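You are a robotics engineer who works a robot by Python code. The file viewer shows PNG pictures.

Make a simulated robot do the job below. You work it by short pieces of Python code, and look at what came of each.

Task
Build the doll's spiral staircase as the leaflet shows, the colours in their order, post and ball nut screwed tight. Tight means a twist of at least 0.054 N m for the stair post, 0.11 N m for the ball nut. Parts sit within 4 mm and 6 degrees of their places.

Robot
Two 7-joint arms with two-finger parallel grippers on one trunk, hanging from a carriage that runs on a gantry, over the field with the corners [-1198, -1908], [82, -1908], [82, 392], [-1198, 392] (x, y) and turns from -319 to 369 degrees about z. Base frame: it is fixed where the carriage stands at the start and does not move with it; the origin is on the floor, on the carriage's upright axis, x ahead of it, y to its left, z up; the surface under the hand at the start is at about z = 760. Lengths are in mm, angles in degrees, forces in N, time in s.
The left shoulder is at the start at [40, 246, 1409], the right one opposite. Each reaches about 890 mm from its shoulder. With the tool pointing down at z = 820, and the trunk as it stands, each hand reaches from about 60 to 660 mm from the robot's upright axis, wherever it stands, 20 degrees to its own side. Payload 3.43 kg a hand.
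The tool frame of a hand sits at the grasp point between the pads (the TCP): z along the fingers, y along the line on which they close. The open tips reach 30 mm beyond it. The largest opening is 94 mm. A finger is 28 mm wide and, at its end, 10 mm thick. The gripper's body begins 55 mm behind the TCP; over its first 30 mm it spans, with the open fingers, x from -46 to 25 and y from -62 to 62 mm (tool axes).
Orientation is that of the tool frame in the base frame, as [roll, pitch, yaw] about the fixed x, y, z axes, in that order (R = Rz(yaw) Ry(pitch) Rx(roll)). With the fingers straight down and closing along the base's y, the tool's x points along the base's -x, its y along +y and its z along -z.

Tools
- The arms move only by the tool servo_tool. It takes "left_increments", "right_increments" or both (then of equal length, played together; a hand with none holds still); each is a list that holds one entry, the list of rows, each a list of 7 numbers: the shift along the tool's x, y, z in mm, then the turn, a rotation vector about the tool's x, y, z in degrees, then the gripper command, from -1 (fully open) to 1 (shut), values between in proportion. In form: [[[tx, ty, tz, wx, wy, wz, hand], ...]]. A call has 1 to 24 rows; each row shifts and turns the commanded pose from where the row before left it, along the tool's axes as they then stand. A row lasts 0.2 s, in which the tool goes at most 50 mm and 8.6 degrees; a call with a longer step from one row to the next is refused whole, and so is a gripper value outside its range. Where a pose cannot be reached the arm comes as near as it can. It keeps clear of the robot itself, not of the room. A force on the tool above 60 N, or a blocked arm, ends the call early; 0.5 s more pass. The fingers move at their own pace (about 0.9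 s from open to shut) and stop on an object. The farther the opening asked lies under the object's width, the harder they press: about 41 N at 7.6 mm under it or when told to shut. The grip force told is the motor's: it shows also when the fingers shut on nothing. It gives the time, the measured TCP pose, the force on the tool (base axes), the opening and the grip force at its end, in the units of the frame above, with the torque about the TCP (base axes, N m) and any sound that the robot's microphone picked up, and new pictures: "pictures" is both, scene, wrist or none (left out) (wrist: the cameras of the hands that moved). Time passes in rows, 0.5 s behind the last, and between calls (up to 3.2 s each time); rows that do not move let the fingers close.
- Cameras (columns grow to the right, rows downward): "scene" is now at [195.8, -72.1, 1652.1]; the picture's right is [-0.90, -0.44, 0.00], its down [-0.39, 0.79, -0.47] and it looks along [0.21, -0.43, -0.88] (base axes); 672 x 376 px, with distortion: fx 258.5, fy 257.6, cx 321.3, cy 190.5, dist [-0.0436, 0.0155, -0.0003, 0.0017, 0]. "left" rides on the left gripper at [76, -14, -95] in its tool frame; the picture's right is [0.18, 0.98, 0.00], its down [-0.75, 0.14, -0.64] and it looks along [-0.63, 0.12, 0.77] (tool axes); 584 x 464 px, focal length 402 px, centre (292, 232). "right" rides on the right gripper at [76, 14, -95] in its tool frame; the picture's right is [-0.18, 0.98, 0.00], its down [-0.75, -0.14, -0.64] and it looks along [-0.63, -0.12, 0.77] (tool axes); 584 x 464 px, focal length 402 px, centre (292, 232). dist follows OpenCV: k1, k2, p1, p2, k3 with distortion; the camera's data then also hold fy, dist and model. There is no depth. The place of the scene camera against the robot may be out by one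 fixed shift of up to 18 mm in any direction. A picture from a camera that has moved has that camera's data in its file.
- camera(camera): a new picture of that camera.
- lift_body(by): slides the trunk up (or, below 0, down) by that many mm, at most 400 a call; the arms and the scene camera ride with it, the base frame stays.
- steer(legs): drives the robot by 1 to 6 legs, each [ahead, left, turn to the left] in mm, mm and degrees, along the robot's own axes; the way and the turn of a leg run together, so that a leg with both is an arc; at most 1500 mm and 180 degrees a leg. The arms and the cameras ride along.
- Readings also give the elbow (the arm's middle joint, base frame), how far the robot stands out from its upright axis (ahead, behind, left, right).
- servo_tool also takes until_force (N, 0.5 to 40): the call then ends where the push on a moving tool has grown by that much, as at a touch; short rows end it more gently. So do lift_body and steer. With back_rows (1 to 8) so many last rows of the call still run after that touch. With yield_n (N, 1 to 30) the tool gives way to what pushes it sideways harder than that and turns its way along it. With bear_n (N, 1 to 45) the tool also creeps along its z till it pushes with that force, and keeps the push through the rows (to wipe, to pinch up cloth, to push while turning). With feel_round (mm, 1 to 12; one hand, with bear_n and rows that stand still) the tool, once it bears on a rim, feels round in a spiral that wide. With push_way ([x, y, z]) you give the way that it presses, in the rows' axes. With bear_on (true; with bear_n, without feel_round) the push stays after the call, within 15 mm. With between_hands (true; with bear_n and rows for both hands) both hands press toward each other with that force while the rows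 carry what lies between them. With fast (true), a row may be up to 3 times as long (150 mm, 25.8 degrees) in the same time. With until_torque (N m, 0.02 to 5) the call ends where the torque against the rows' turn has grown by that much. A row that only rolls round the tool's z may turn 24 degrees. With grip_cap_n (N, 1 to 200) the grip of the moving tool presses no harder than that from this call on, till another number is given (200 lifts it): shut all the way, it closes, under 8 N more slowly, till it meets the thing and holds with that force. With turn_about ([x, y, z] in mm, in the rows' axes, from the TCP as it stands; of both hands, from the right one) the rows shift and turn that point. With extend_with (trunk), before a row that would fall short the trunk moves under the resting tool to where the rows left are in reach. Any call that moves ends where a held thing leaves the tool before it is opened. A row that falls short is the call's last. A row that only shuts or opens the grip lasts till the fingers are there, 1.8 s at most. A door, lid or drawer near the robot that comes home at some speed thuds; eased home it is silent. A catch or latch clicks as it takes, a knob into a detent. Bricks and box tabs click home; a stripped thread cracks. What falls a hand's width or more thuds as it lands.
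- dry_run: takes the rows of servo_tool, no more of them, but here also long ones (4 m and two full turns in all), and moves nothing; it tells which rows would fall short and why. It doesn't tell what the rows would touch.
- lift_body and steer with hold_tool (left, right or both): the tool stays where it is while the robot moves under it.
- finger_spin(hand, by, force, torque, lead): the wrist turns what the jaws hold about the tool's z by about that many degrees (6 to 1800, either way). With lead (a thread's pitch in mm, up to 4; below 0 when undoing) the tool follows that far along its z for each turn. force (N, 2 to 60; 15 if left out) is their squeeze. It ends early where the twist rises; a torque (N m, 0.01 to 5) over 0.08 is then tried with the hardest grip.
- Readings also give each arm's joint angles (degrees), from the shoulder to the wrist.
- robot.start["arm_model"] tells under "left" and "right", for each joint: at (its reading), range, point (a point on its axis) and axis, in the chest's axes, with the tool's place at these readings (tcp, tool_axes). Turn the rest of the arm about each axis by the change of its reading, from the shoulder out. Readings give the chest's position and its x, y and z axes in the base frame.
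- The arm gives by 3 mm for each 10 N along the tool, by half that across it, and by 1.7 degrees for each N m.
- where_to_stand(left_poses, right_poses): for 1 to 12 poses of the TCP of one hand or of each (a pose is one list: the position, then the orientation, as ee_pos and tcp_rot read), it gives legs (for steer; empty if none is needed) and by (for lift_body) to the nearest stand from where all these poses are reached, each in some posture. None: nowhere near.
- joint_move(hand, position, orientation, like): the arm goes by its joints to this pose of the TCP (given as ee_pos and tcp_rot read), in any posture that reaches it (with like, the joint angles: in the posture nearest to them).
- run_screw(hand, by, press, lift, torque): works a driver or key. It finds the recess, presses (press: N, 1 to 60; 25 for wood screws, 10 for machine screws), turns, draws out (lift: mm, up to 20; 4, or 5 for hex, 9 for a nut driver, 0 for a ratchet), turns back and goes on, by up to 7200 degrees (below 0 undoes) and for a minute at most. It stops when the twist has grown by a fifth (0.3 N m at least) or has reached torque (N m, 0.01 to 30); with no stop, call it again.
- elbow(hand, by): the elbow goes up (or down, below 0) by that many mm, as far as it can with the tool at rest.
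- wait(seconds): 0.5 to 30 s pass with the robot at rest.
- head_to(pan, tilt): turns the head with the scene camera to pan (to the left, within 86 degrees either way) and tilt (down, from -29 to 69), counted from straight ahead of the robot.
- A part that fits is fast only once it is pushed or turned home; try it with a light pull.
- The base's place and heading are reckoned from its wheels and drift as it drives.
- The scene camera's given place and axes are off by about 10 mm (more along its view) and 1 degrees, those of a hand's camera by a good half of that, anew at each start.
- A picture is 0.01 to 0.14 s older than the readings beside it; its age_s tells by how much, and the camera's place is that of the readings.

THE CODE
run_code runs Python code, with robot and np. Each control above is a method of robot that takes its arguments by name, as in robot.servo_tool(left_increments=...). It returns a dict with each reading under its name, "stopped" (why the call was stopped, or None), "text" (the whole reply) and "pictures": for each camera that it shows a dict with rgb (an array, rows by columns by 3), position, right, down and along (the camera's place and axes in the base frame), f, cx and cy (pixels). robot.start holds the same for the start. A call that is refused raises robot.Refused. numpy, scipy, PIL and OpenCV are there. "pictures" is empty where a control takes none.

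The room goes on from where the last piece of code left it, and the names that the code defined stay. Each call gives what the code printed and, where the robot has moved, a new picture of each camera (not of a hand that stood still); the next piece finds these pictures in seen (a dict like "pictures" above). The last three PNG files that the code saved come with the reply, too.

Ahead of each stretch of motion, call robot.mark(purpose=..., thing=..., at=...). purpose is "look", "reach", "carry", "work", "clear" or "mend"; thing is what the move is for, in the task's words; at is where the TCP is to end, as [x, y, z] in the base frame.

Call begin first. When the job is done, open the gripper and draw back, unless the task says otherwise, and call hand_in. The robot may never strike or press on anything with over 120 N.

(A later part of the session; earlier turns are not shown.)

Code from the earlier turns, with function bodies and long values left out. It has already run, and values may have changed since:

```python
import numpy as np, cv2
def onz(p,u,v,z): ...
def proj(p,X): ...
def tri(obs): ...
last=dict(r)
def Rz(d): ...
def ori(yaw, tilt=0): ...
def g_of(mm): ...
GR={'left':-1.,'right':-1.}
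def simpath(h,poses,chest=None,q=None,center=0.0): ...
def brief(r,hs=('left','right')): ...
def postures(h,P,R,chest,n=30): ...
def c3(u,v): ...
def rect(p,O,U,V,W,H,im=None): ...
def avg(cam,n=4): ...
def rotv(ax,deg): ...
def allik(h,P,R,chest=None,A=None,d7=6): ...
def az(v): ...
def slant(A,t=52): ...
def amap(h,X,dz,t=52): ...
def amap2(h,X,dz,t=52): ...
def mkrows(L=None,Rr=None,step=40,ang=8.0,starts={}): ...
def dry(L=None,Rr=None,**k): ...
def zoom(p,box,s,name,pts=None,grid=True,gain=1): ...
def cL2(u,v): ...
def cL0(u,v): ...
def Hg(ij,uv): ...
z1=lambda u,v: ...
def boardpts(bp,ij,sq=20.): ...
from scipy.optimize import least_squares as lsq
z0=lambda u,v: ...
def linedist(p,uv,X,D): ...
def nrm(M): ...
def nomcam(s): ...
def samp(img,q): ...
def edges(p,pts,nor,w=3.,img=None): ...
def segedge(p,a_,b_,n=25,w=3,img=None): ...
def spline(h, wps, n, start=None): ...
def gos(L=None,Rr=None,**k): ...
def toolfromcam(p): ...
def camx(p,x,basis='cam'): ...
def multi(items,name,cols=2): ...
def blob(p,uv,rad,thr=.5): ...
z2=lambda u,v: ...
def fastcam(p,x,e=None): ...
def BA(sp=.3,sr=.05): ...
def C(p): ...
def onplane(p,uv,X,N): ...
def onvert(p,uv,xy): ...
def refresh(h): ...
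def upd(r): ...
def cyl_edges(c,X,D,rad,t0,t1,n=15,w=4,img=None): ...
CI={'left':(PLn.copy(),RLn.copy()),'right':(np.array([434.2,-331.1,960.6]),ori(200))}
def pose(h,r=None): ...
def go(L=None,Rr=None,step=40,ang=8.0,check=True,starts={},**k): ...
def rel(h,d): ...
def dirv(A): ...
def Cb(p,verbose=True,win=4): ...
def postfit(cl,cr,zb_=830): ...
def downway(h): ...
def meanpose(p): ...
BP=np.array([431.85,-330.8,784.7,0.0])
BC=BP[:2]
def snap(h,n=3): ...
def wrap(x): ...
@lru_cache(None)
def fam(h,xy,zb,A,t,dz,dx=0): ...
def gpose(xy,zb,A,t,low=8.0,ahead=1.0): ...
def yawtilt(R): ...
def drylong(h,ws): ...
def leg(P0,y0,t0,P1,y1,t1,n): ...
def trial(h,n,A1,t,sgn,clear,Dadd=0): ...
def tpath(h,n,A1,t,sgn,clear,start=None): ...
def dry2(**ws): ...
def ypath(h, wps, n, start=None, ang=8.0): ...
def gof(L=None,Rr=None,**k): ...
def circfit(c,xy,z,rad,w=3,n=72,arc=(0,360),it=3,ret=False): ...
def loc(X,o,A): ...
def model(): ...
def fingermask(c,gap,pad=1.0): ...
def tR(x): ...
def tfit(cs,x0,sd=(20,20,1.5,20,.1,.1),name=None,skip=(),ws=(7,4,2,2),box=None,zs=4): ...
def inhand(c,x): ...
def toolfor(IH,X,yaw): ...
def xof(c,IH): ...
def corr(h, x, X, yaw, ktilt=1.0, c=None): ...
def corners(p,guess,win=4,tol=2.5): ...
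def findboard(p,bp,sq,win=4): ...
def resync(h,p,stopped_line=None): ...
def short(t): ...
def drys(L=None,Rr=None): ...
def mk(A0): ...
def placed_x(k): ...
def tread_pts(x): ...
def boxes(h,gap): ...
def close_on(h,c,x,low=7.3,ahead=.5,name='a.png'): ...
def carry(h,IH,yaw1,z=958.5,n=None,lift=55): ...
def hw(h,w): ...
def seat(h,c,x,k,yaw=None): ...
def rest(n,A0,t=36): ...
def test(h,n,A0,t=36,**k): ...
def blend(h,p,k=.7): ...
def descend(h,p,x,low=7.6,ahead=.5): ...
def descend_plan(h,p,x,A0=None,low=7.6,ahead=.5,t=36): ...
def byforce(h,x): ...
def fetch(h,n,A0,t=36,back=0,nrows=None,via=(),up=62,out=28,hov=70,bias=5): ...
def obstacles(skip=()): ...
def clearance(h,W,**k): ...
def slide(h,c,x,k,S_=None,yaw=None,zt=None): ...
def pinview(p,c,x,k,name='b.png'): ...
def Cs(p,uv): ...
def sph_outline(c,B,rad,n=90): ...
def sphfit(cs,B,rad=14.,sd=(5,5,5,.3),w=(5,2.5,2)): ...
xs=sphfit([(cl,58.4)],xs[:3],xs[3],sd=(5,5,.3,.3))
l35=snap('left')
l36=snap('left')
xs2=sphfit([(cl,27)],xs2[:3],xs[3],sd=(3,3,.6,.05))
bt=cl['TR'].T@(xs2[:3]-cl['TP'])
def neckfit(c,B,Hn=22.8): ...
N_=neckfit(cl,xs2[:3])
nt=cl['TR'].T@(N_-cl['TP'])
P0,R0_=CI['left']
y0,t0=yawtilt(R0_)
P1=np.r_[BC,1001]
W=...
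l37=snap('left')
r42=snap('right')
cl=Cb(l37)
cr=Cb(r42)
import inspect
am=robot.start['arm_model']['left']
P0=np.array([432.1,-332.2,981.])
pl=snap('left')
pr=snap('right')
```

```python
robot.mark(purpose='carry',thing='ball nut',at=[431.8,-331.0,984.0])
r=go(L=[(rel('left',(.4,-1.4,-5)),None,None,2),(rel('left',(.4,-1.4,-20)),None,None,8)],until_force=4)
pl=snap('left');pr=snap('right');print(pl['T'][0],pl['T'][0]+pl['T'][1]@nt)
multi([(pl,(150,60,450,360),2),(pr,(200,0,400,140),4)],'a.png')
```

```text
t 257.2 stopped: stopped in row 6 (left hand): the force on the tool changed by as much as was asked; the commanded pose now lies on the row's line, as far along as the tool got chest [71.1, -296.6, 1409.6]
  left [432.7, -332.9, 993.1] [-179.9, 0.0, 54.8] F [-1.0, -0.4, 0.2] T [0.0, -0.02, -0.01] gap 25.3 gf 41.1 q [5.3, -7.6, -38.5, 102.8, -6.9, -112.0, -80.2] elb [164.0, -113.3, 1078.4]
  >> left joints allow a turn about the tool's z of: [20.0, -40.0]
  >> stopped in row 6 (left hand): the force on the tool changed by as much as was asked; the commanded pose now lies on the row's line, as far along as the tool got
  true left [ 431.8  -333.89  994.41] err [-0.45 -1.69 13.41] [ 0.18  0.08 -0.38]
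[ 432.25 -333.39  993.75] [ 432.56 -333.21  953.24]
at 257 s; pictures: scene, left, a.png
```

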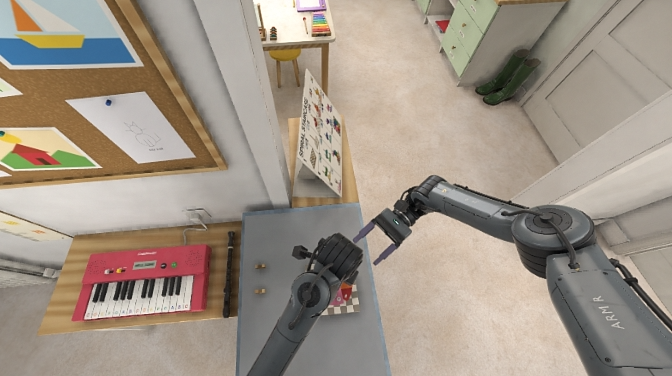

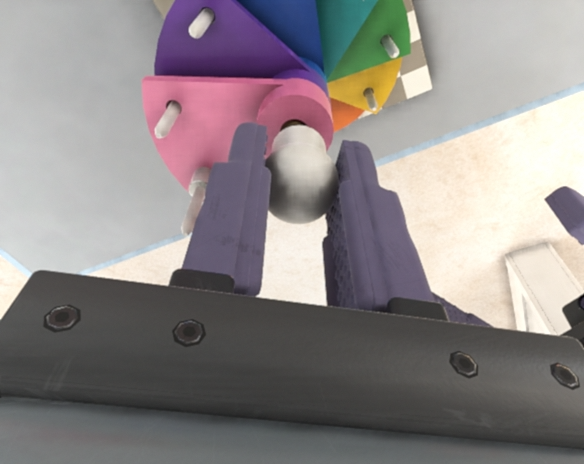

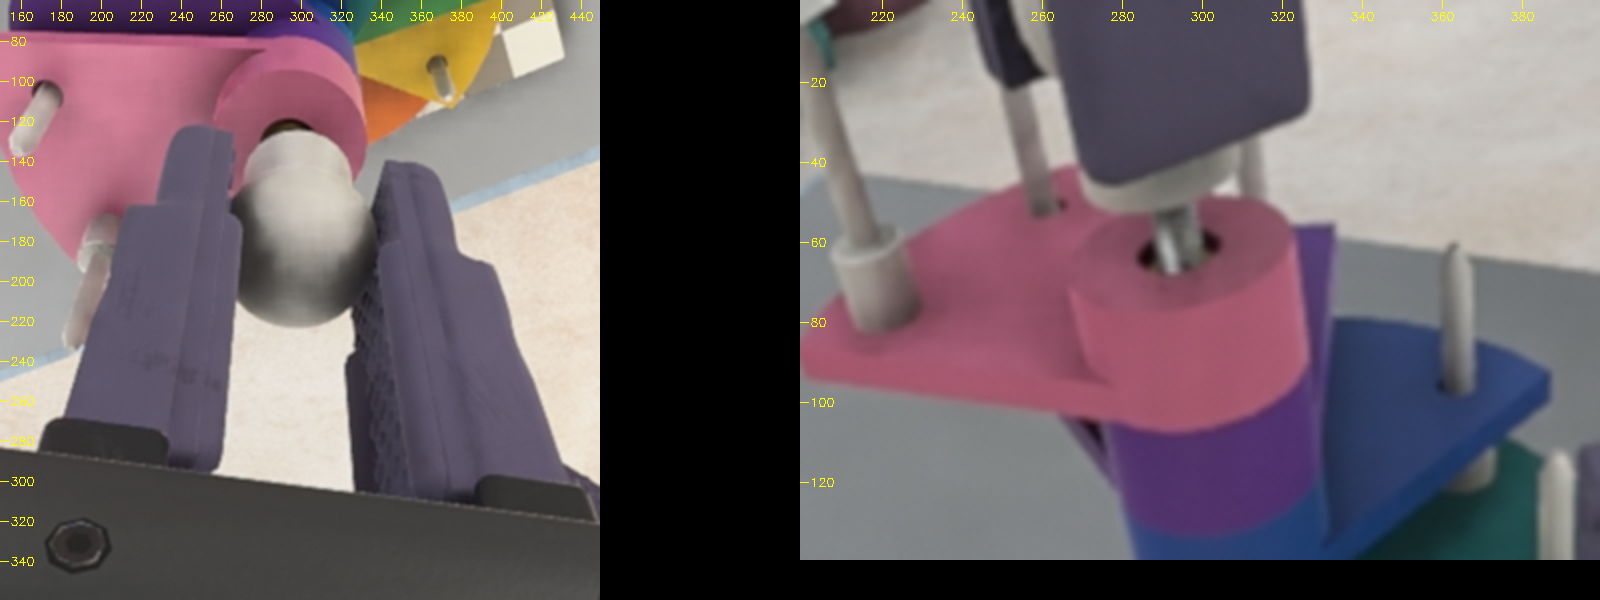

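```python
def ring(c,r,n=40): 
    a=np.linspace(0,2*np.pi,n,endpoint=False);return np.c_[c[0]+r*np.cos(a),c[1]+r*np.sin(a),np.full(n,c[2])]
cl=C(pl);cr=C(pr)
print(type(cl), cl.keys() if isinstance(cl,dict) else '')
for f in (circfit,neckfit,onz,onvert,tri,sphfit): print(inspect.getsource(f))
nb=cl['TP']+cl['TR']@nt;print('nut bottom by left cam pose',nb)
ptsL=np.r_[proj(cl,ring(np.r_[BC[:2],940.8],15)),proj(cl,ring(np.r_[BC[:2],940.8],5.5,20)),proj(cl,ring(nb,10.9))]
nb2=pl['T'][0]+pl['T'][1]@nt
ptsR=np.r_[proj(cr,ring(np.r_[BC[:2],940.8],15)),proj(cr,ring(np.r_[BC[:2],940.8],5.5,20)),proj(cr,ring(nb2,10.9))]
multi([(pl,(245,80,355,170),7,ptsL),(pr,(245,10,355,100),7,ptsR)],'a.png')
```

```text
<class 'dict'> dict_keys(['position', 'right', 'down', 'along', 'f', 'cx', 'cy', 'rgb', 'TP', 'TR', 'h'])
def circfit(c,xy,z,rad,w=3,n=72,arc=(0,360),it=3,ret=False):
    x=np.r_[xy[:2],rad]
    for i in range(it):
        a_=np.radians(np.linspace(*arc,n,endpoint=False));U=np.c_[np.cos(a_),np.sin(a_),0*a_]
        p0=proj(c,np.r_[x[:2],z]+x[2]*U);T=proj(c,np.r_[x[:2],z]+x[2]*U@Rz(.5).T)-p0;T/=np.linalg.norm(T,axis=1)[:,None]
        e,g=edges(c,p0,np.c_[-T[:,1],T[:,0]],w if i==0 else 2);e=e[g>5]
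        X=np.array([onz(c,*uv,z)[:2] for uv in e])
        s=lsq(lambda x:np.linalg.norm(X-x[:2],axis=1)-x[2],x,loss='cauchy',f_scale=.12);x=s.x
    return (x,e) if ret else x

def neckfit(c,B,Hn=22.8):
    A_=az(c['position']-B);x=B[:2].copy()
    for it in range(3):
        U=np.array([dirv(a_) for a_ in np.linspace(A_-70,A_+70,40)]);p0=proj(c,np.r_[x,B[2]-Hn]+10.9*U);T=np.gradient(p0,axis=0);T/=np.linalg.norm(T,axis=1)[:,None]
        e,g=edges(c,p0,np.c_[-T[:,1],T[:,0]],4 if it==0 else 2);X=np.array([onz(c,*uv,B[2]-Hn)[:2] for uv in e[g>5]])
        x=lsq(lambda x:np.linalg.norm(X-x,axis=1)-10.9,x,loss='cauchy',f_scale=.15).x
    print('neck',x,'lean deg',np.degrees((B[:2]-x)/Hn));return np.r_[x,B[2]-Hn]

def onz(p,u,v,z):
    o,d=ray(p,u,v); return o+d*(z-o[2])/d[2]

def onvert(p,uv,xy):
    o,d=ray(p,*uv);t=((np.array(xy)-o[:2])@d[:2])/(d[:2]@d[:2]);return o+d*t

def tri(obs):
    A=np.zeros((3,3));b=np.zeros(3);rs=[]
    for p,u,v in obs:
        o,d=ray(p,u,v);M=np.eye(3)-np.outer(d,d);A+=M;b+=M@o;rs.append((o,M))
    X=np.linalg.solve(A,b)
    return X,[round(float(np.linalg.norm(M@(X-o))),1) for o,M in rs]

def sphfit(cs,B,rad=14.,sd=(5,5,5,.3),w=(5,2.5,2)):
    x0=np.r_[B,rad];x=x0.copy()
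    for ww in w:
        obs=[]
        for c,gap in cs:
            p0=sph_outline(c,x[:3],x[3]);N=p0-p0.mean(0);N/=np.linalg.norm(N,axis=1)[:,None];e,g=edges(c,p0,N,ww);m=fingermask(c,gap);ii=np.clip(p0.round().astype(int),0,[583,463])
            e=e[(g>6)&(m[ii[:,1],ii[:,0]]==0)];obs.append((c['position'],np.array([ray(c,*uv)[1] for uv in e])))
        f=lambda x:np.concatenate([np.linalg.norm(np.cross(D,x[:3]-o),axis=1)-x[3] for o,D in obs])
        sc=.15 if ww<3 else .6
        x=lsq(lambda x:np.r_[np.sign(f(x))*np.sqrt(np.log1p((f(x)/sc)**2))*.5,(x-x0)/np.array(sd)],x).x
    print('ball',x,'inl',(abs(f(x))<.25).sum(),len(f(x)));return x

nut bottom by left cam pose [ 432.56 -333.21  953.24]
at 257 s; pictures: a.png
```

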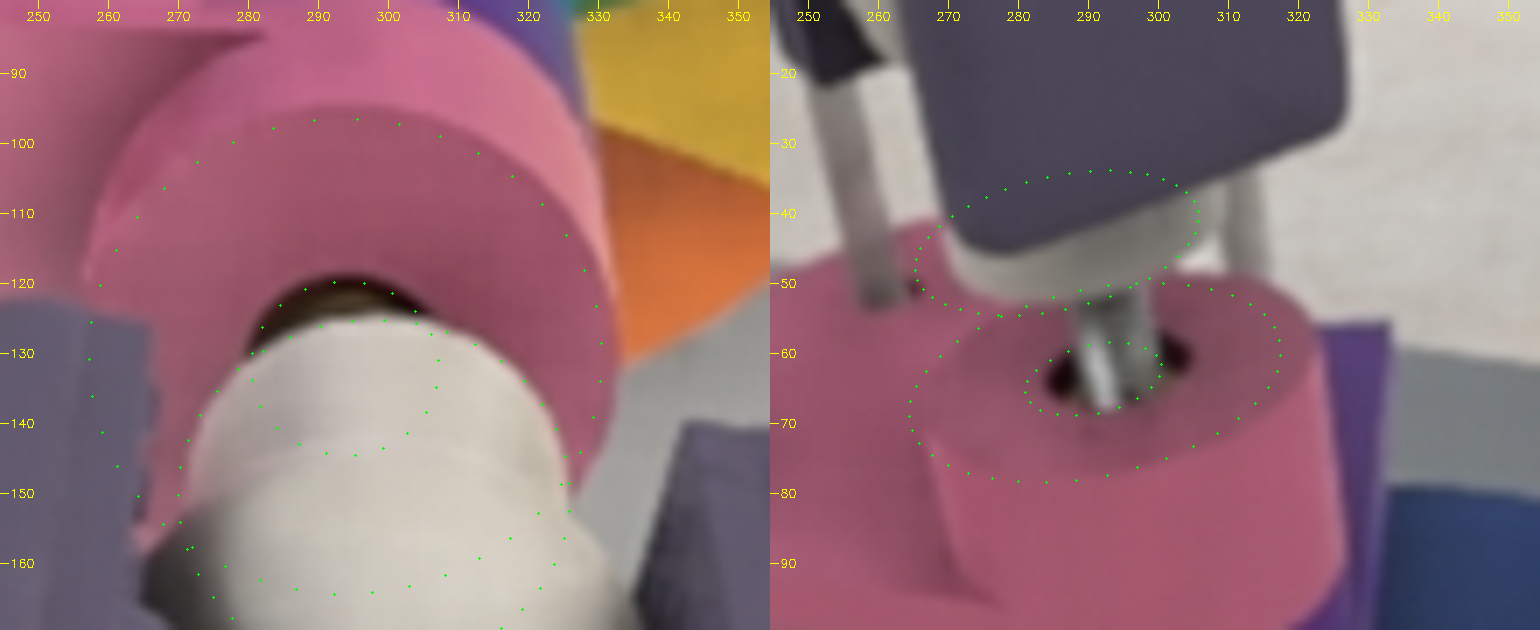

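```python
CI['left']=(pl['T'][0],ori(235))
r=go(L=[(rel('left',(-.6,2.1,0.3)),None,None,2),(rel('left',(-.6,2.1,-12.5)),None,None,8)],until_force=4)
pl=snap('left');pr=snap('right');print(pl['T'][0],pl['T'][0]+pl['T'][1]@nt)
cl=C(pl);cr=C(pr);nb=cl['TP']+cl['TR']@nt
ptsL=np.r_[proj(cl,ring(np.r_[BC[:2],940.8],15.5)),proj(cl,ring(np.r_[BC[:2],940.8],5.5,20)),proj(cl,ring(nb,10.9))]
multi([(pl,(245,80,355,170),7,ptsL),(pr,(245,10,355,100),7)],'a.png')
```

```text
t 259.5 stopped: stopped in row 9 (left hand): the force on the tool changed by as much as was asked; the commanded pose now lies on the row's line, as far along as the tool got chest [71.2, -296.7, 1409.6]
  left [430.3, -329.4, 987.3] [-179.8, 0.0, 54.8] F [0.8, -0.7, -0.1] T [0.01, 0.06, 0.0] gap 25.3 gf 40.7 q [4.9, -7.1, -38.3, 102.3, -7.1, -110.9, -80.2] elb [163.0, -109.6, 1078.8]
  >> left joints allow a turn about the tool's z of: [20.0, -40.0]
  >> stopped in row 9 (left hand): the force on the tool changed by as much as was asked; the commanded pose now lies on the row's line, as far along as the tool got
  true left [ 430.25 -331.18  984.59] err [-1.4   0.11  3.33] [ 0.1   0.2  -0.23]
[ 430.28 -330.29  985.94] [ 430.5  -330.09  945.43]
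at 260 s; pictures: scene, left, a.png
```

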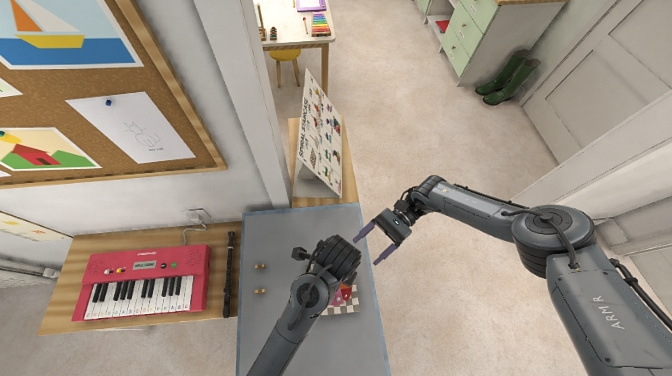

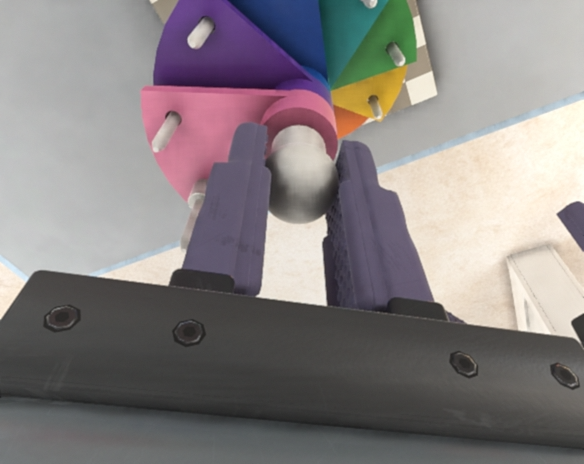

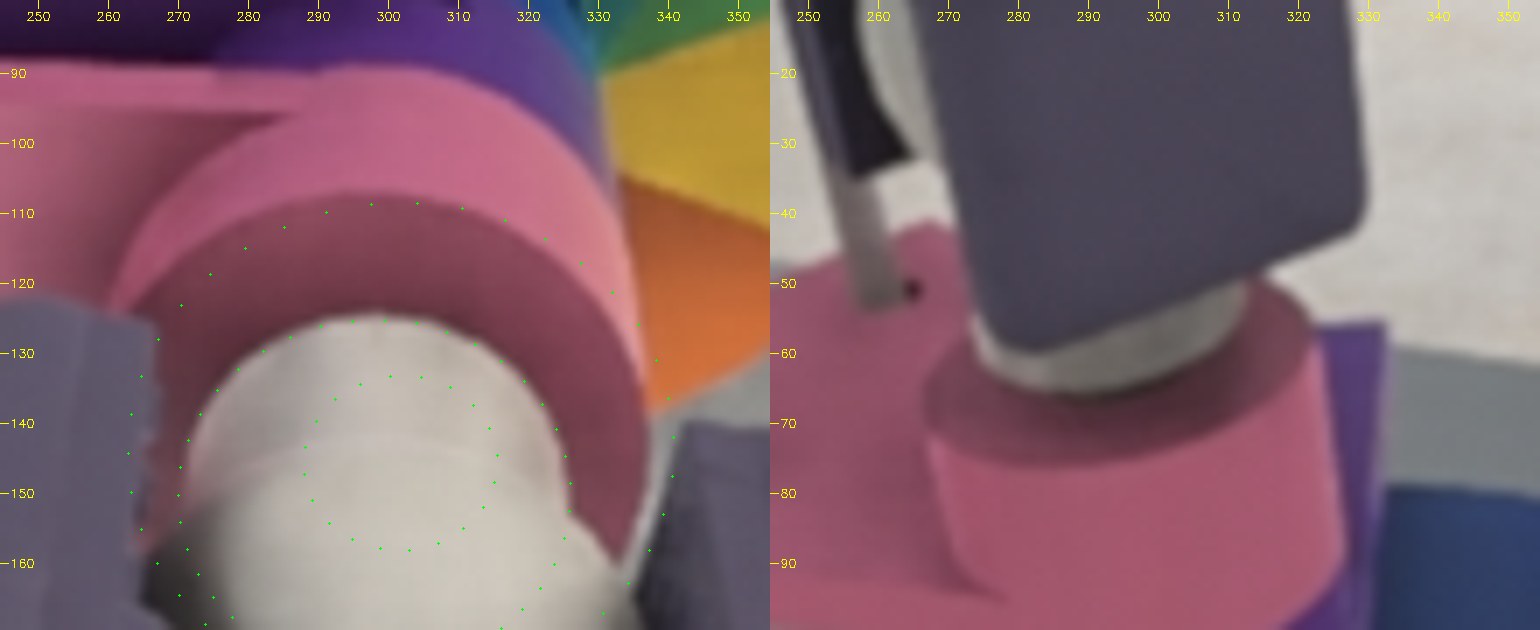

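```python
print(BP,BC)
xy=BC[:2]+95*dirv(-45)[:2]
Pg,Rg=gpose(xy,784.7,135,45,low=6,ahead=0)
print(Pg,yawtilt(CI['right'][1]),yawtilt(Rg))
```

```text
[ 431.85 -330.8   784.7     0.  ] [ 431.85 -330.8 ]
[ 507.13 -406.08  821.67] (-56.000000000000014, -80.0) (-45.0, -45.00000000000001)
at 260 s; pictures: none, as the robot has not moved
```

```python
blend('left',pl,1.0);CI['left']=(CI['left'][0],ori(235))
W=ypath('right',[(Pg+np.r_[4*dirv(-45)[:2],22],-45,-45,g_of(6)),(Pg,-45,-45,g_of(4))],7)
for w in W: print(w[0],yawtilt(w[1]),w[2])
clearance('right',W,skip=('ball',),thr=25)
ps,rows=mkrows(None,W,49.5,8.55);print(len(ps['right']),robot.dry_run(**rows)['text'])
print(allik('right',Pg,Rg)[:3])
```

```text
[ 509.41 -436.96  947.16] (-54.17316851360994, -74.18735436148613) -0.26321621831921727
[ 509.68 -429.66  927.6 ] (-52.346337027219874, -68.37470872297227) -0.03707073451077508
[ 509.84 -423.26  907.43] (-50.51950554082978, -62.562063084458416) 0.1890747492976671
[ 509.92 -417.71  886.73] (-48.69267405443972, -56.74941744594453) 0.41522023310610934
[ 509.95 -412.96  865.6 ] (-46.86584256804963, -50.936771807430674) 0.6413657169145515
[ 509.95 -408.98  844.13] (-45.03901108165957, -45.1241261689168) 0.8675112007229937
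[ 507.13 -406.08  821.67] (-45.0, -45.00000000000001) 0.9148936170212766
right close: {('yellow', 'tip+1'): (16.6, 6), ('yellow', 'tip-1'): (16.6, 6), ('orange', 'tip+1'): (17.4, 7), ('orange', 'tip-1'): (13.6, 7)}
7 every row is in reach
[[  34.76   -5.18   34.75   22.9   -55.44  -95.     83.7    17.82  327.36 -528.21 1145.96]
 [  33.55   -6.64   36.1    26.19  -52.92  -97.12   81.     16.36  321.01 -520.25 1141.73]
 [  37.28   -2.54   30.99   16.57  -58.22  -90.14   87.     14.57  339.86 -542.   1156.17]]
at 260 s; pictures: scene
```

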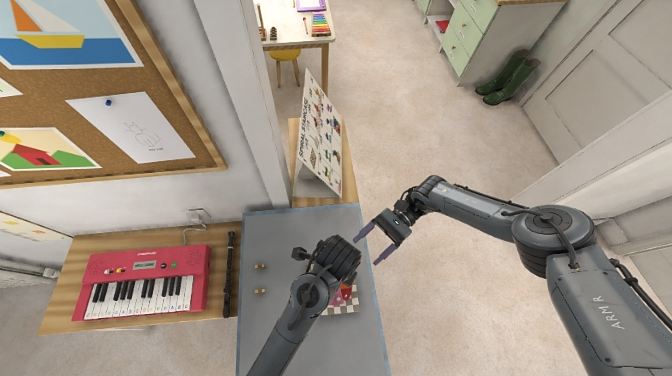

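```python
q=np.array(last['right_joint angles'])
for w in W:
    S=allik('right',w[0],w[1],d7=3);d=np.abs(S[:,:7]-q).max(1);k=np.argmin(d);q=S[k,:7];print(S[k],round(d[k],1))
print()
for A_,t_ in ((135,55),(135,65),(120,55),(110,50),(100,50),(90,50),(90,60),(110,65)):
    Pg2,Rg2=gpose(xy,784.7,A_,t_,low=0,ahead=0);S=allik('right',Pg2,Rg2,d7=3);S=S[S[:,5]>0]
    print(A_,t_,S[0] if len(S) else None)
xy2=BC[:2]+95*dirv(-135)[:2]
for A_,t_ in ((45,55),(65,55),(90,55),(90,65),(110,65)):
    Pg2,Rg2=gpose(xy2,784.7,A_,t_,low=0,ahead=0);S=allik('right',Pg2,Rg2,d7=3);S=S[S[:,5]>0]
    print('near corner',A_,t_,S[0] if len(S) else None)
```

```text
[  67.83   23.09 -124.23   49.15  -34.96   83.23 -171.      1.    405.   -649.33 1272.16] 4.1
[  68.32   20.96 -126.28   48.86  -34.44   78.16 -171.      1.    409.07 -637.88 1272.48] 5.1
[  68.58   18.82 -128.21   48.6   -33.94   72.92 -171.      1.    412.26 -626.23 1271.87] 5.2
[  69.15   16.95 -131.52   49.38  -29.82   67.63 -168.      4.    415.15 -616.52 1272.71] 5.3
[  69.6    14.74 -135.36   49.98  -25.66   62.4  -165.      7.    417.76 -605.09 1272.87] 5.2
[  69.86   12.17 -139.64   50.3   -21.59   57.22 -162.      7.36  419.79 -591.8  1272.03] 5.2
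[  66.41    9.54 -142.35   44.69  -16.51   59.07 -159.      4.65  412.24 -577.56 1252.19] 5.6

135 55 None
135 65 None
120 55 [  58.09   15.42 -130.5    39.16  -12.1    63.58 -153.     16.5   385.06 -607.58 1216.76]
110 50 [  60.     24.21 -124.05   55.59  -14.55   45.54 -150.     22.    381.87 -655.74 1234.88]
100 50 [  57.92   29.8  -120.05   62.99  -10.29   36.63 -144.     26.95  366.13 -685.36 1233.34]
90 50 [  53.68   34.87 -113.39   69.31   -8.77   27.48 -141.     31.    344.03 -710.81 1225.57]
90 60 [  49.61   33.11 -114.24   60.85    2.14   40.54 -138.     32.76  333.92 -701.97 1206.1 ]
110 65 [  49.76   17.57 -121.77   32.15   -0.94   70.48 -144.     25.23  355.52 -617.63 1183.5 ]
near corner 45 55 None
near corner 65 55 [  32.76   48.88 -110.83   94.37   19.88    2.49 -141.     31.    238.03 -777.61 1197.85]
near corner 90 55 [  46.58   45.14 -118.19   87.46    2.63   19.96 -147.     25.    292.41 -761.86 1221.33]
near corner 90 65 [  43.07   42.78 -119.61   78.84   13.     33.59 -144.     27.39  285.75 -751.32 1204.13]
near corner 110 65 [  52.33   34.08 -127.76   69.69    2.43   47.93 -150.     19.24  335.56 -710.1  1214.79]
at 260 s; pictures: none, as the robot has not moved
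```

```python
xy=BC[:2]+94*dirv(-45)[:2]
Pg,Rg=gpose(xy,784.7,116,50,low=6,ahead=0)
W=ypath('right',[(Pg+np.r_[4*dirv(-64)[:2],22],-64,-50,g_of(14)),(Pg,-64,-50,g_of(3))],7)
c_=clearance('right',W,skip=('ball',),thr=25)
assert c_>8
robot.mark(purpose='reach',thing='base of the staircase',at=[float(v) for v in Pg-[0,0,6]])
r=gos(Rr=W)
pr=snap('right');cr=Cb(pr);print('lowest tip',cr['TP']+cr['TR']@[-13.8,0,30],'wanted',xy)
```

```text
right close: {('yellow', 'tip-1'): (11.5, 6), ('orange', 'tip-1'): (7.7, 7), ('yellow', 'tip+1'): (23.5, 6)}
Traceback (most recent call last):
  File "code123", line 5, in <module>
    assert c_>8
           ^^^^
AssertionError
at 260 s; pictures: none, as the robot has not moved
```

```python
robot.mark(purpose='reach',thing='base of the staircase',at=[float(v) for v in Pg-[0,0,6]])
r=gos(Rr=W)
pr=snap('right');cr=Cb(pr);print('lowest tip',cr['TP']+cr['TR']@[-13.8,0,30],'wanted',xy)
```

```text
t 261.4 stopped: None chest [71.2, -296.8, 1409.1]
  right [502.5, -409.6, 817.9] [179.9, -50.0, 116.5] F [-0.1, 0.4, 0.0] T [0.0, 0.01, -0.05] gap 3.6 gf 0.0 q [60.8, 21.3, -123.7, 51.7, -22.0, 49.7, -157.7] elb [385.4, -637.9, 1235.6]
  >> right joints allow a turn about the tool's z of: [360.0, -40.0]
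  true right [ 503.91 -409.59  818.22] err [-0.59  0.36 -2.33] [-0.18 -0.11  0.21]
few corners 1
lowest tip [ 496.99 -396.99  788.18] wanted [ 498.32 -397.27]
at 261 s; pictures: scene, right
```

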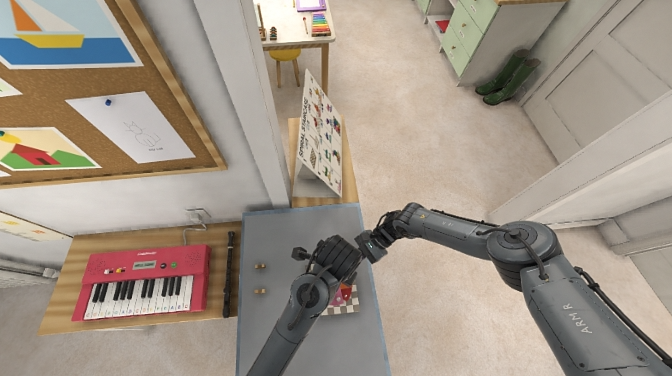

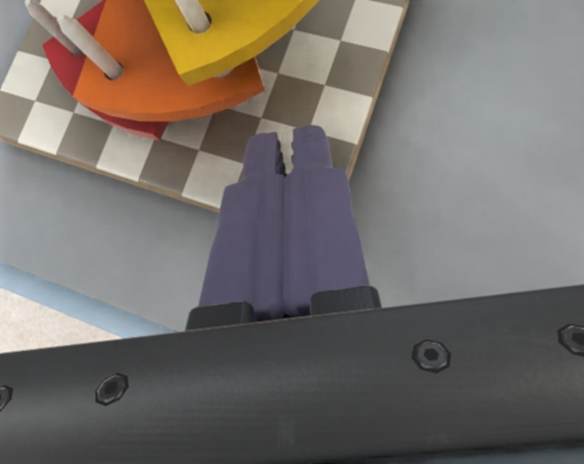

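```python
robot.mark(purpose='work',thing='base of the staircase',at=[float(v) for v in Pg-[0,0,6]])
r=go(Rr=[(None,None,None,4)],bear_n=12,bear_on=True,push_way=downway('right'))
pr0=snap('right');pl0=snap('left');brief(last,('left',))
cr=C(pr0);print('lowest tip',cr['TP']+cr['TR']@[-13.8,0,30])
multi([(pl0,(130,0,450,240),2),(pr0,(0,0,420,240),2)],'a.png')
```

```text
t 262.4 stopped: None chest [71.4, -296.7, 1409.2]
  right [507.0, -409.5, 814.0] [179.5, -50.3, 116.7] F [0.1, -0.1, 13.0] T [0.18, 0.09, -0.01] gap 3.6 gf 0.1 q [60.0, 20.3, -123.8, 49.4, -21.4, 51.2, -157.8] elb [387.5, -633.4, 1228.6]
  >> right joints allow a turn about the tool's z of: [360.0, -40.0]
  true right [ 506.92 -408.6   814.62] err [ 2.42  1.35 -5.93] [0.37 0.01 0.34]
t 262.4 stopped: None chest [71.4, -296.7, 1409.2]
  left [430.4, -329.3, 987.2] [-179.7, 0.0, 54.8] F [-0.1, -0.7, -1.0] T [0.02, 0.11, -0.01] gap 25.3 gf 40.7 q [4.9, -7.1, -38.3, 102.3, -7.1, -111.0, -80.2] elb [162.9, -110.1, 1073.8]
  >> right joints allow a turn about the tool's z of: [360.0, -40.0]
lowest tip [ 500.74 -396.2   784.53]
at 262 s; pictures: scene, right, a.png
```

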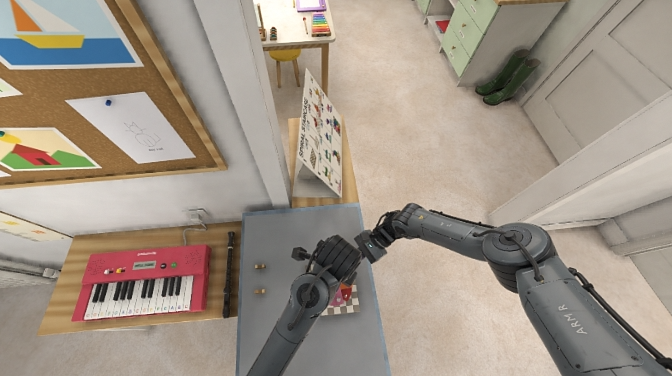

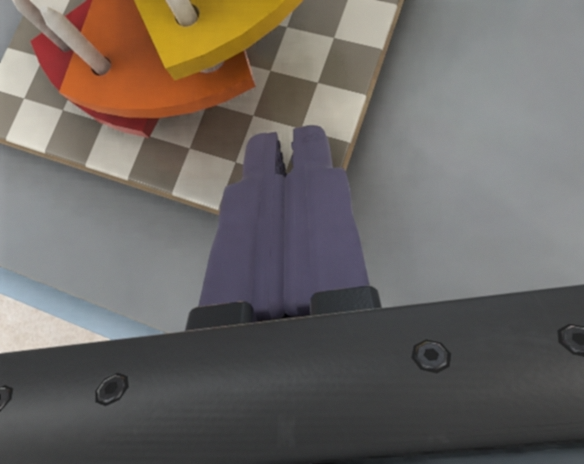

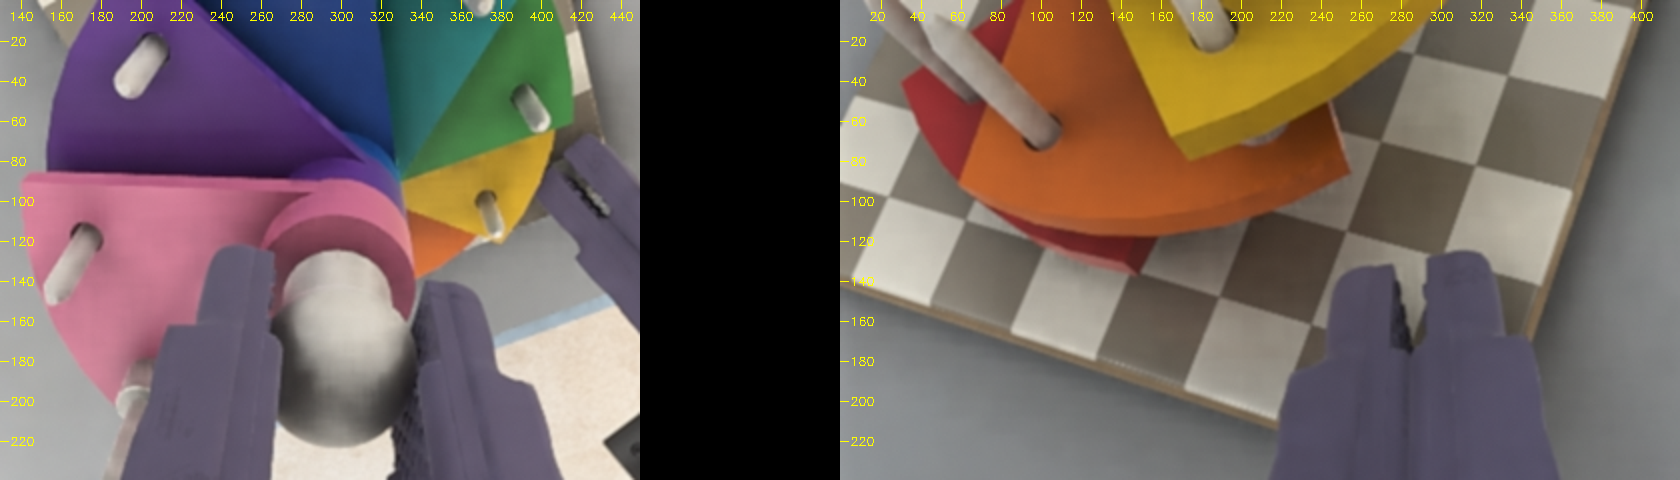

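```python
robot.mark(purpose='work',thing='ball nut',at=[431.0,-330.6,981.5])
r=upd(robot.finger_spin(hand='left',by=1260,force=15,torque=0.15,lead=1.0));brief(r)
pl=snap('left');pr=snap('right');CI['left']=meanpose(pl);GR['left']=g_of(last['left_finger_gap']);print(pl['T'][0],yawtilt(pl['T'][1]))
multi([(pl,(130,0,450,240),2),(pr,(0,0,420,240),2)],'a.png')
```

```text
t 263.1 stopped: the arm has no room for the strokes chest [71.6, -296.9, 1409.1]
  left [430.3, -329.4, 987.2] [-179.7, 0.0, 54.8] F [2.2, -0.2, -1.8] T [0.03, 0.03, 0.01] gap 25.9 gf 16.5 q [4.8, -7.1, -38.3, 102.3, -7.1, -111.0, -80.2] elb [162.9, -110.1, 1073.8]
  right [507.3, -409.7, 814.0] [179.5, -50.3, 116.7] F [-0.4, -0.5, 12.7] T [0.12, 0.09, 0.0] gap 3.6 gf 0.0 q [60.0, 20.3, -123.8, 49.4, -21.4, 51.3, -157.9] elb [387.5, -633.4, 1228.6]
  >> fingers rolled: 0.0
  >> strokes: 0
  >> stopped: the arm has no room for the strokes
[ 430.33 -330.26  985.84] (-125.2190187977408, 0.01804294879075642)
at 263 s; pictures: scene, a.png
```

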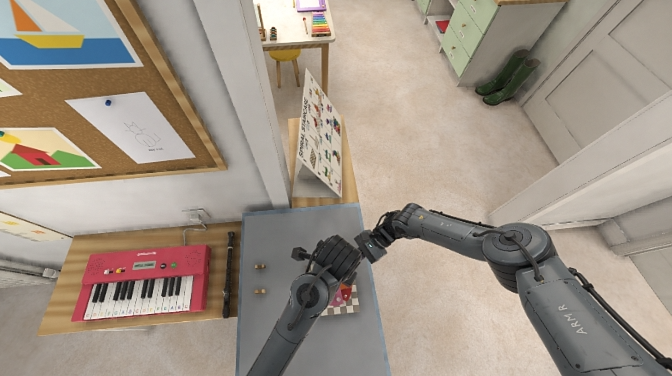

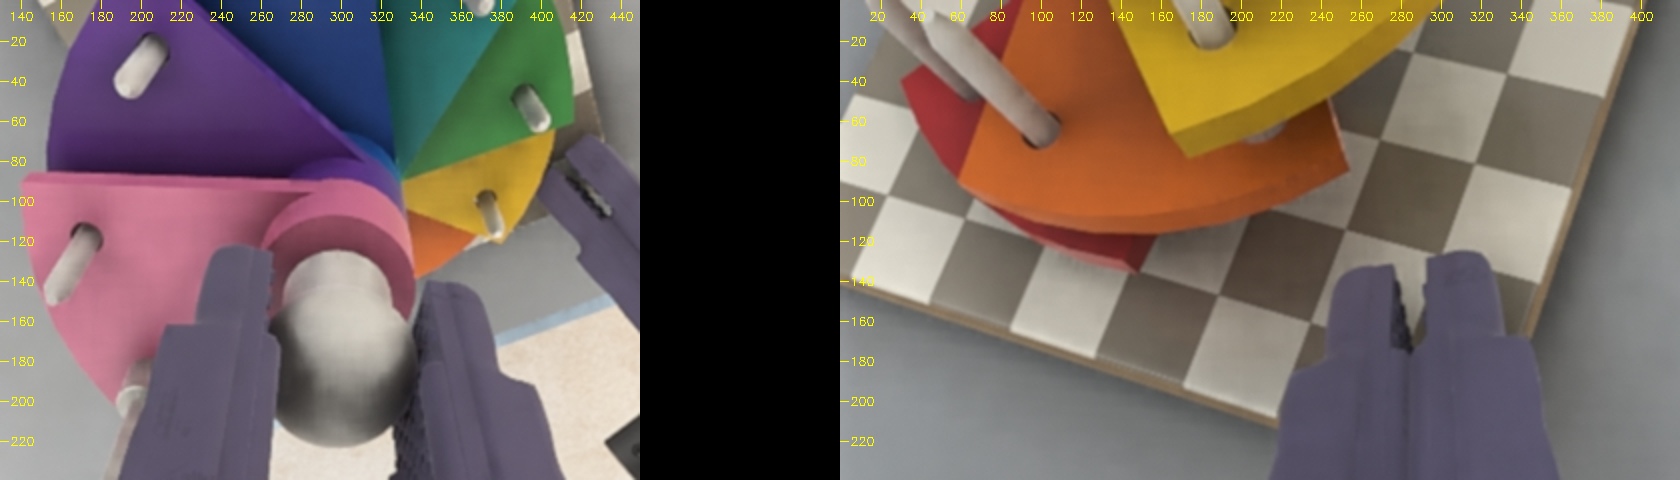

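```python
S=allik('left',np.array([431,-330.5,984.]),ori(235),d7=3)
S=S[np.argsort(S[:,-1])]
print(S[S[:,5]<0])
```

```text
[[   5.81   -5.08  -41.32  102.62    0.14 -110.38  -84.      4.62  167.68 -100.64 1077.67]
 [   4.81   -6.3   -39.18  102.59   -5.19 -110.42  -81.      4.58  162.6  -106.92 1077.83]
 [   6.9    -3.94  -43.47  102.58    5.48 -110.42  -87.      4.58  173.23  -94.79 1077.85]
 [   3.9    -7.6   -37.06  102.48  -10.53 -110.54  -78.      4.46  158.02 -113.62 1078.34]
 [   8.08   -2.88  -45.64  102.47   10.82 -110.55  -90.      4.45  179.27  -89.35 1078.38]
 [   3.08   -8.98  -34.93  102.29  -15.88 -110.76  -75.      4.24  153.91 -120.74 1079.19]
 [   9.35   -1.9   -47.83  102.28   16.16 -110.77  -93.      4.23  185.79  -84.33 1079.25]
 [   2.34  -10.45  -32.79  102.03  -21.23 -111.06  -72.      3.94  150.28 -128.29 1080.4 ]
 [  10.71   -0.99  -50.06  102.01   21.52 -111.08  -96.      3.92  192.8   -79.73 1080.48]
 [   1.68  -12.01  -30.64  101.69  -26.6  -111.47  -69.      3.53  147.12 -136.28 1081.99]
 [  12.18   -0.16  -52.32  101.67   26.89 -111.49  -99.      3.51  200.31  -75.53 1082.08]
 [   1.1   -13.66  -28.46  101.27  -31.99 -111.99  -66.      3.01  144.43 -144.73 1083.98]
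 [  13.76    0.6   -54.64  101.25   32.28 -112.02 -102.      2.98  208.34  -71.73 1084.1 ]
 [   0.6   -15.41  -26.24  100.77  -37.41 -112.62  -63.      2.38  142.19 -153.64 1086.44]
 [  15.45    1.29  -57.02  100.74   37.7  -112.66 -105.      2.34  216.9   -68.32 1086.58]
 [   0.18  -17.28  -23.96  100.18  -42.87 -113.4   -60.      1.6   140.41 -163.04 1089.42]
 [  17.26    1.9   -59.47  100.15   43.17 -113.44 -108.      1.56  225.99  -65.29 1089.6 ]
 [  -0.16  -19.27  -21.59   99.49  -48.38 -114.32  -57.      0.68  139.08 -172.94 1093.02]
 [  19.21    2.45  -62.02   99.45   48.68 -114.37 -111.      0.63  235.65  -62.65 1093.23]
 [  70.32    4.99  -96.56   93.22  -82.82  -20.     52.66    1.18  428.83  -49.46 1291.36]
 [  73.46    4.51 -100.34   94.04  -79.54  -17.23   54.      4.46  434.51  -51.98 1306.97]
 [  76.02    3.96 -103.4    94.57  -76.78  -15.     55.07    7.22  437.98  -54.89 1320.09]
 [  79.9     2.86 -108.     95.51  -72.52  -11.75   57.     11.48  442.94  -60.71 1340.1 ]
 [  82.02    2.11 -110.51   95.93  -70.09  -10.     58.06   13.91  444.61  -64.65 1351.29]
 [  85.37    0.74 -114.45   96.74  -66.16   -7.35   60.     17.84  447.1   -71.97 1368.98]
 [  88.38   -0.73 -117.98   97.34  -62.43   -5.     61.8    21.57  447.75  -79.75 1385.06]
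 [  90.19   -1.71 -120.09   97.77  -60.12   -3.66   63.     21.29  448.    -85.   1394.7 ]
 [  94.47   -4.38 -125.12   98.66  -54.31   -0.54   66.     18.62  446.33  -99.23 1417.54]]
at 263 s; pictures: none, as the robot has not moved
```

```python
ch=np.array(last['chest position']);Pl=np.array([431,-330.5,984.]);Pr_,Rr_=pr['T']
for hd in (0,10,20):
  for dz in (0,30,50,80,110):
    A=Rz(hd)@np.array(last['chest axes']).T
    S=allik('left',Pl,ori(235),chest=ch+[0,0,dz],A=A,d7=3);S1=S[(S[:,5]<-60)];k=np.argmax(S1[:,7])
    q7=np.sort(S[(S[:,6]>-90)&(S[:,6]<80)][:,6]);q6=np.sort(S[(S[:,6]>-90)&(S[:,6]<80)&(S[:,5]<0)][:,5])
    T=allik('right',Pr_,Rr_,chest=ch+[0,0,dz],A=A,d7=3);T=T[T[:,5]>0]
    print(hd,dz,'L',S1[k,:8].round(),'gap q7',np.diff(q7).max().round(),'| R',T[0,:8].round() if len(T) else None)
for dz in (0,30,50,80):
    P0=Pl-[0,0,dz]
    print(dz,'cw',dry2(left=[(P0,ori(235-10*i)) for i in range(0,11)])[:400])
    print(dz,'ccw',dry2(left=[(P0,ori(235+10*i)) for i in range(0,13)])[:400])
```

```text
0 0 L [   6.   -5.  -41.  103.    0. -110.  -84.    5.] gap q7 110.0 | R [  61.   20. -128.   50.  -15.   52. -153.   19.]
0 30 L [   5.   -4.  -41.   99.    0. -106.  -84.    9.] gap q7 93.0 | R [  55.   14. -129.   37.  -13.   57. -153.   18.]
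0 50 L [   5.   -4.  -41.   97.    0. -103.  -84.   12.] gap q7 79.0 | R [  50.    9. -129.   24.  -12.   63. -153.   18.]
0 80 L [  4.  -4. -41.  92.   0. -98. -84.  17.] gap q7 60.0 | R None
0 110 L [  5.  -4. -44.  87.  12. -93. -93.  19.] gap q7 36.0 | R None
10 0 L [   9.  -10.  -47.   95.   -0. -109.  -87.    6.] gap q7 101.0 | R [  61.   34. -127.   62.   -9.   45. -150.   20.]
10 30 L [   8.   -9.  -47.   92.   -0. -104.  -87.   11.] gap q7 84.0 | R [  56.   30. -127.   53.   -7.   49. -150.   20.]
10 50 L [   8.   -9.  -48.   89.   -0. -101.  -87.   14.] gap q7 70.0 | R [  52.   26. -126.   46.   -6.   52. -150.   21.]
10 80 L [  9.  -8. -52.  84.  16. -97. -99.  15.] gap q7 46.0 | R [  45.   19. -125.   29.   -4.   59. -150.   22.]
10 110 L [  8.  -9. -47.  80.  -4. -92. -84.  14.] gap q7 3.0 | R None
20 0 L [  12.  -15.  -54.   88.    3. -107.  -93.    8.] gap q7 98.0 | R [  57.   47. -124.   71.   -5.   41. -150.   22.]
20 30 L [  14.  -14.  -61.   83.   25. -103. -108.    9.] gap q7 81.0 | R [  52.   43. -123.   63.   -3.   43. -150.   22.]
20 50 L [  12.  -14.  -58.   81.   15. -100. -102.    9.] gap q7 63.0 | R [  50.   40. -125.   57.    2.   46. -147.   22.]
20 80 L [ 10. -14. -54.  77.   3. -95. -93.   9.] gap q7 25.0 | R [  44.   34. -122.   45.    3.   50. -147.   25.]
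20 110 L [ 11. -14. -52.  72. -11. -90. -81.   9.] gap q7 3.0 | R [  37.   25. -118.   26.    4.   58. -147.   24.]
0 cw every row is in reach
0 ccw left hand would fall short: row 7, 8, 9, 10, 11, 12, 13 (row 7: the arm would meet the robot's body; short by 0.0 mm and 7.0 degrees; other posture ok)
30 cw every row is in reach
30 ccw left hand would fall short: row 8, 9, 10, 11, 12, 13 (row 8: the arm would meet the robot's body; short by 1.0 mm and 7.0 degrees; other posture ok)
50 cw every row is in reach
50 ccw left hand would fall short: row 9, 10, 11, 12, 13 (row 9: the arm would meet the robot's body; short by 1.0 mm and 10.0 degrees; other posture ok)
80 cw every row is in reach
80 ccw every row is in reach
at 263 s; pictures: scene
```

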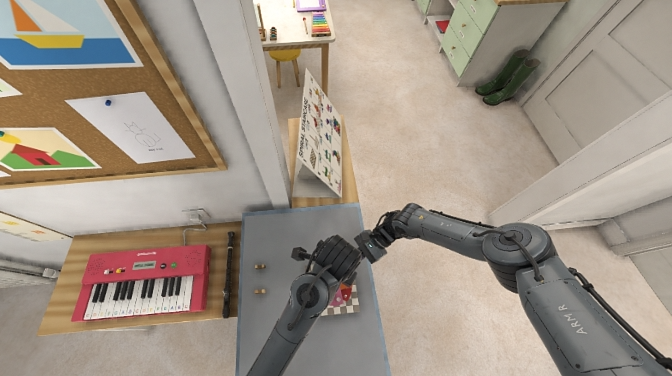

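```python
robot.mark(purpose='work',thing='ball nut',at=[431.0,-330.6,984.5])
r=upd(robot.servo_tool(left_increments=[[[0,0,.2,0,0,16,1.0]]*5],until_torque=0.2));brief(r)
pl=snap('left');pr=snap('right');CI['left']=meanpose(pl);GR['left']=1.0;print(pl['T'][0],yawtilt(pl['T'][1]))
multi([(pl,(130,0,450,240),2),(pr,(0,0,420,240),2)],'a.png')
```

```text
t 264.5 stopped: None chest [71.2, -295.4, 1408.5]
  left [431.8, -329.5, 984.2] [-179.8, 0.0, -25.2] F [0.0, -0.2, 2.3] T [0.11, 0.05, 0.01] gap 25.7 gf 39.0 q [3.0, -9.7, -34.0, 102.0, -18.3, -111.1, -153.8] elb [153.2, -125.5, 1081.1]
  right [507.5, -409.6, 814.0] [179.5, -50.3, 116.7] F [0.3, 1.0, 13.0] T [0.2, 0.1, 0.01] gap 3.6 gf 0.0 q [59.9, 20.2, -123.9, 49.1, -21.3, 51.4, -157.9] elb [389.2, -633.9, 1230.6]
  >> left joints allow a turn about the tool's z of: [0.0, -130.0]
[ 431.94 -329.98  985.08] (154.81299583935237, 0.004617161878121075)
at 265 s; pictures: scene, left, a.png
```

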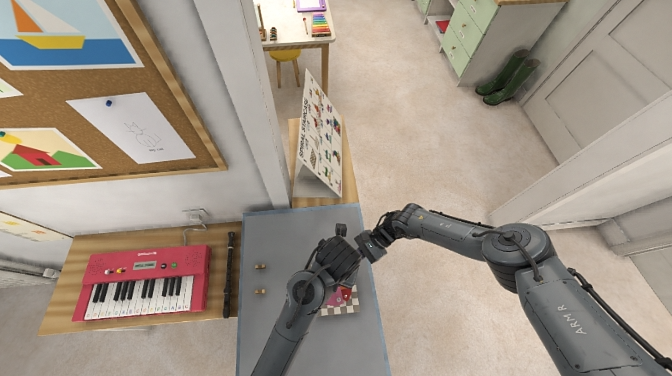

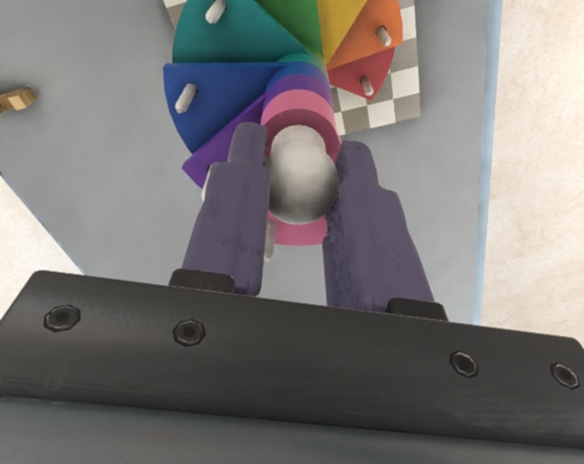

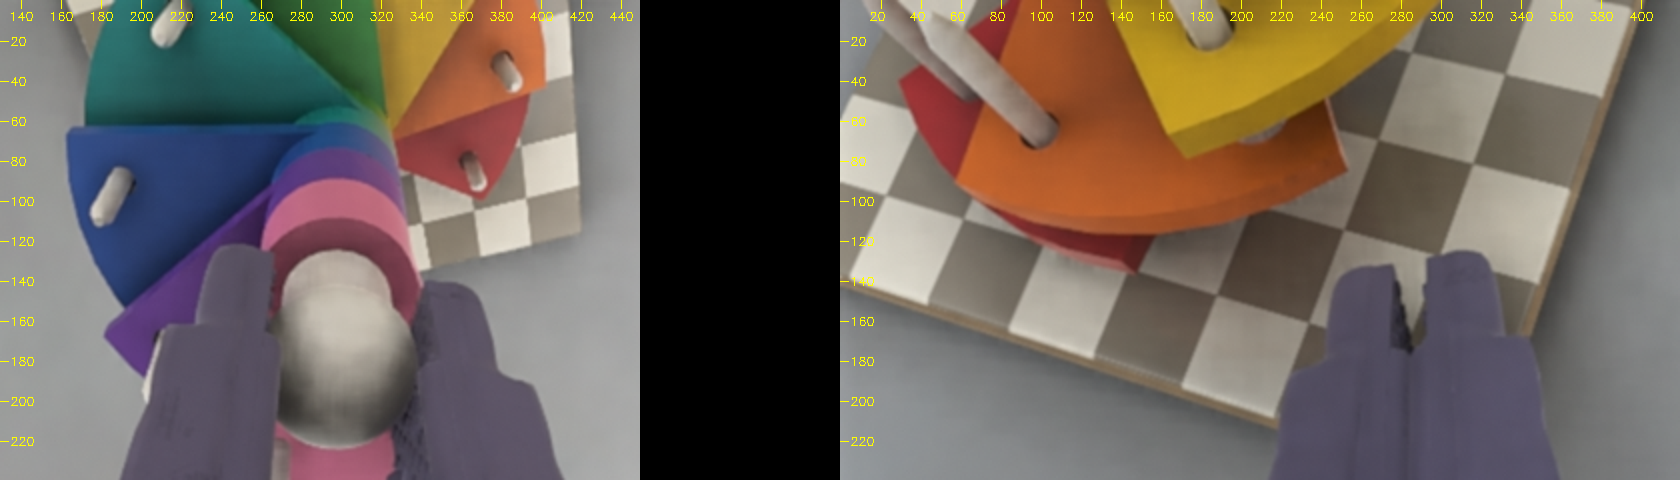

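```python
robot.mark(purpose='work',thing='ball nut',at=[431.8,-330.3,981.5])
r=upd(robot.finger_spin(hand='left',by=1260,force=15,torque=0.15,lead=1.0));brief(r)
pl=snap('left');pr=snap('right');CI['left']=meanpose(pl);GR['left']=g_of(last['left_finger_gap']);print(pl['T'][0],yawtilt(pl['T'][1]))
multi([(pl,(130,0,450,240),2),(pr,(0,0,420,240),2)],'a.png')
```

```text
t 321.2 stopped: None chest [71.1, -295.5, 1408.0]
  left [430.9, -330.2, 987.0] [-179.4, -0.2, -6.2] F [-0.6, -0.5, -0.6] T [-0.01, -0.03, 0.01] gap 40.4 gf 0.0 q [4.8, -7.1, -38.4, 102.7, -8.6, -111.2, -139.7] elb [158.9, -109.2, 1076.1]
  right [507.2, -409.8, 814.0] [179.5, -50.3, 116.7] F [-0.1, 0.4, 11.5] T [0.13, 0.08, -0.02] gap 3.6 gf 0.1 q [60.0, 20.3, -123.9, 49.3, -21.3, 51.3, -157.9] elb [385.8, -633.5, 1229.8]
  >> fingers rolled: 580.0
  >> strokes: 10
[ 431.36 -330.16  987.12] (173.84692972344504, -0.1823794227427698)
at 321 s; pictures: scene, left, a.png
```

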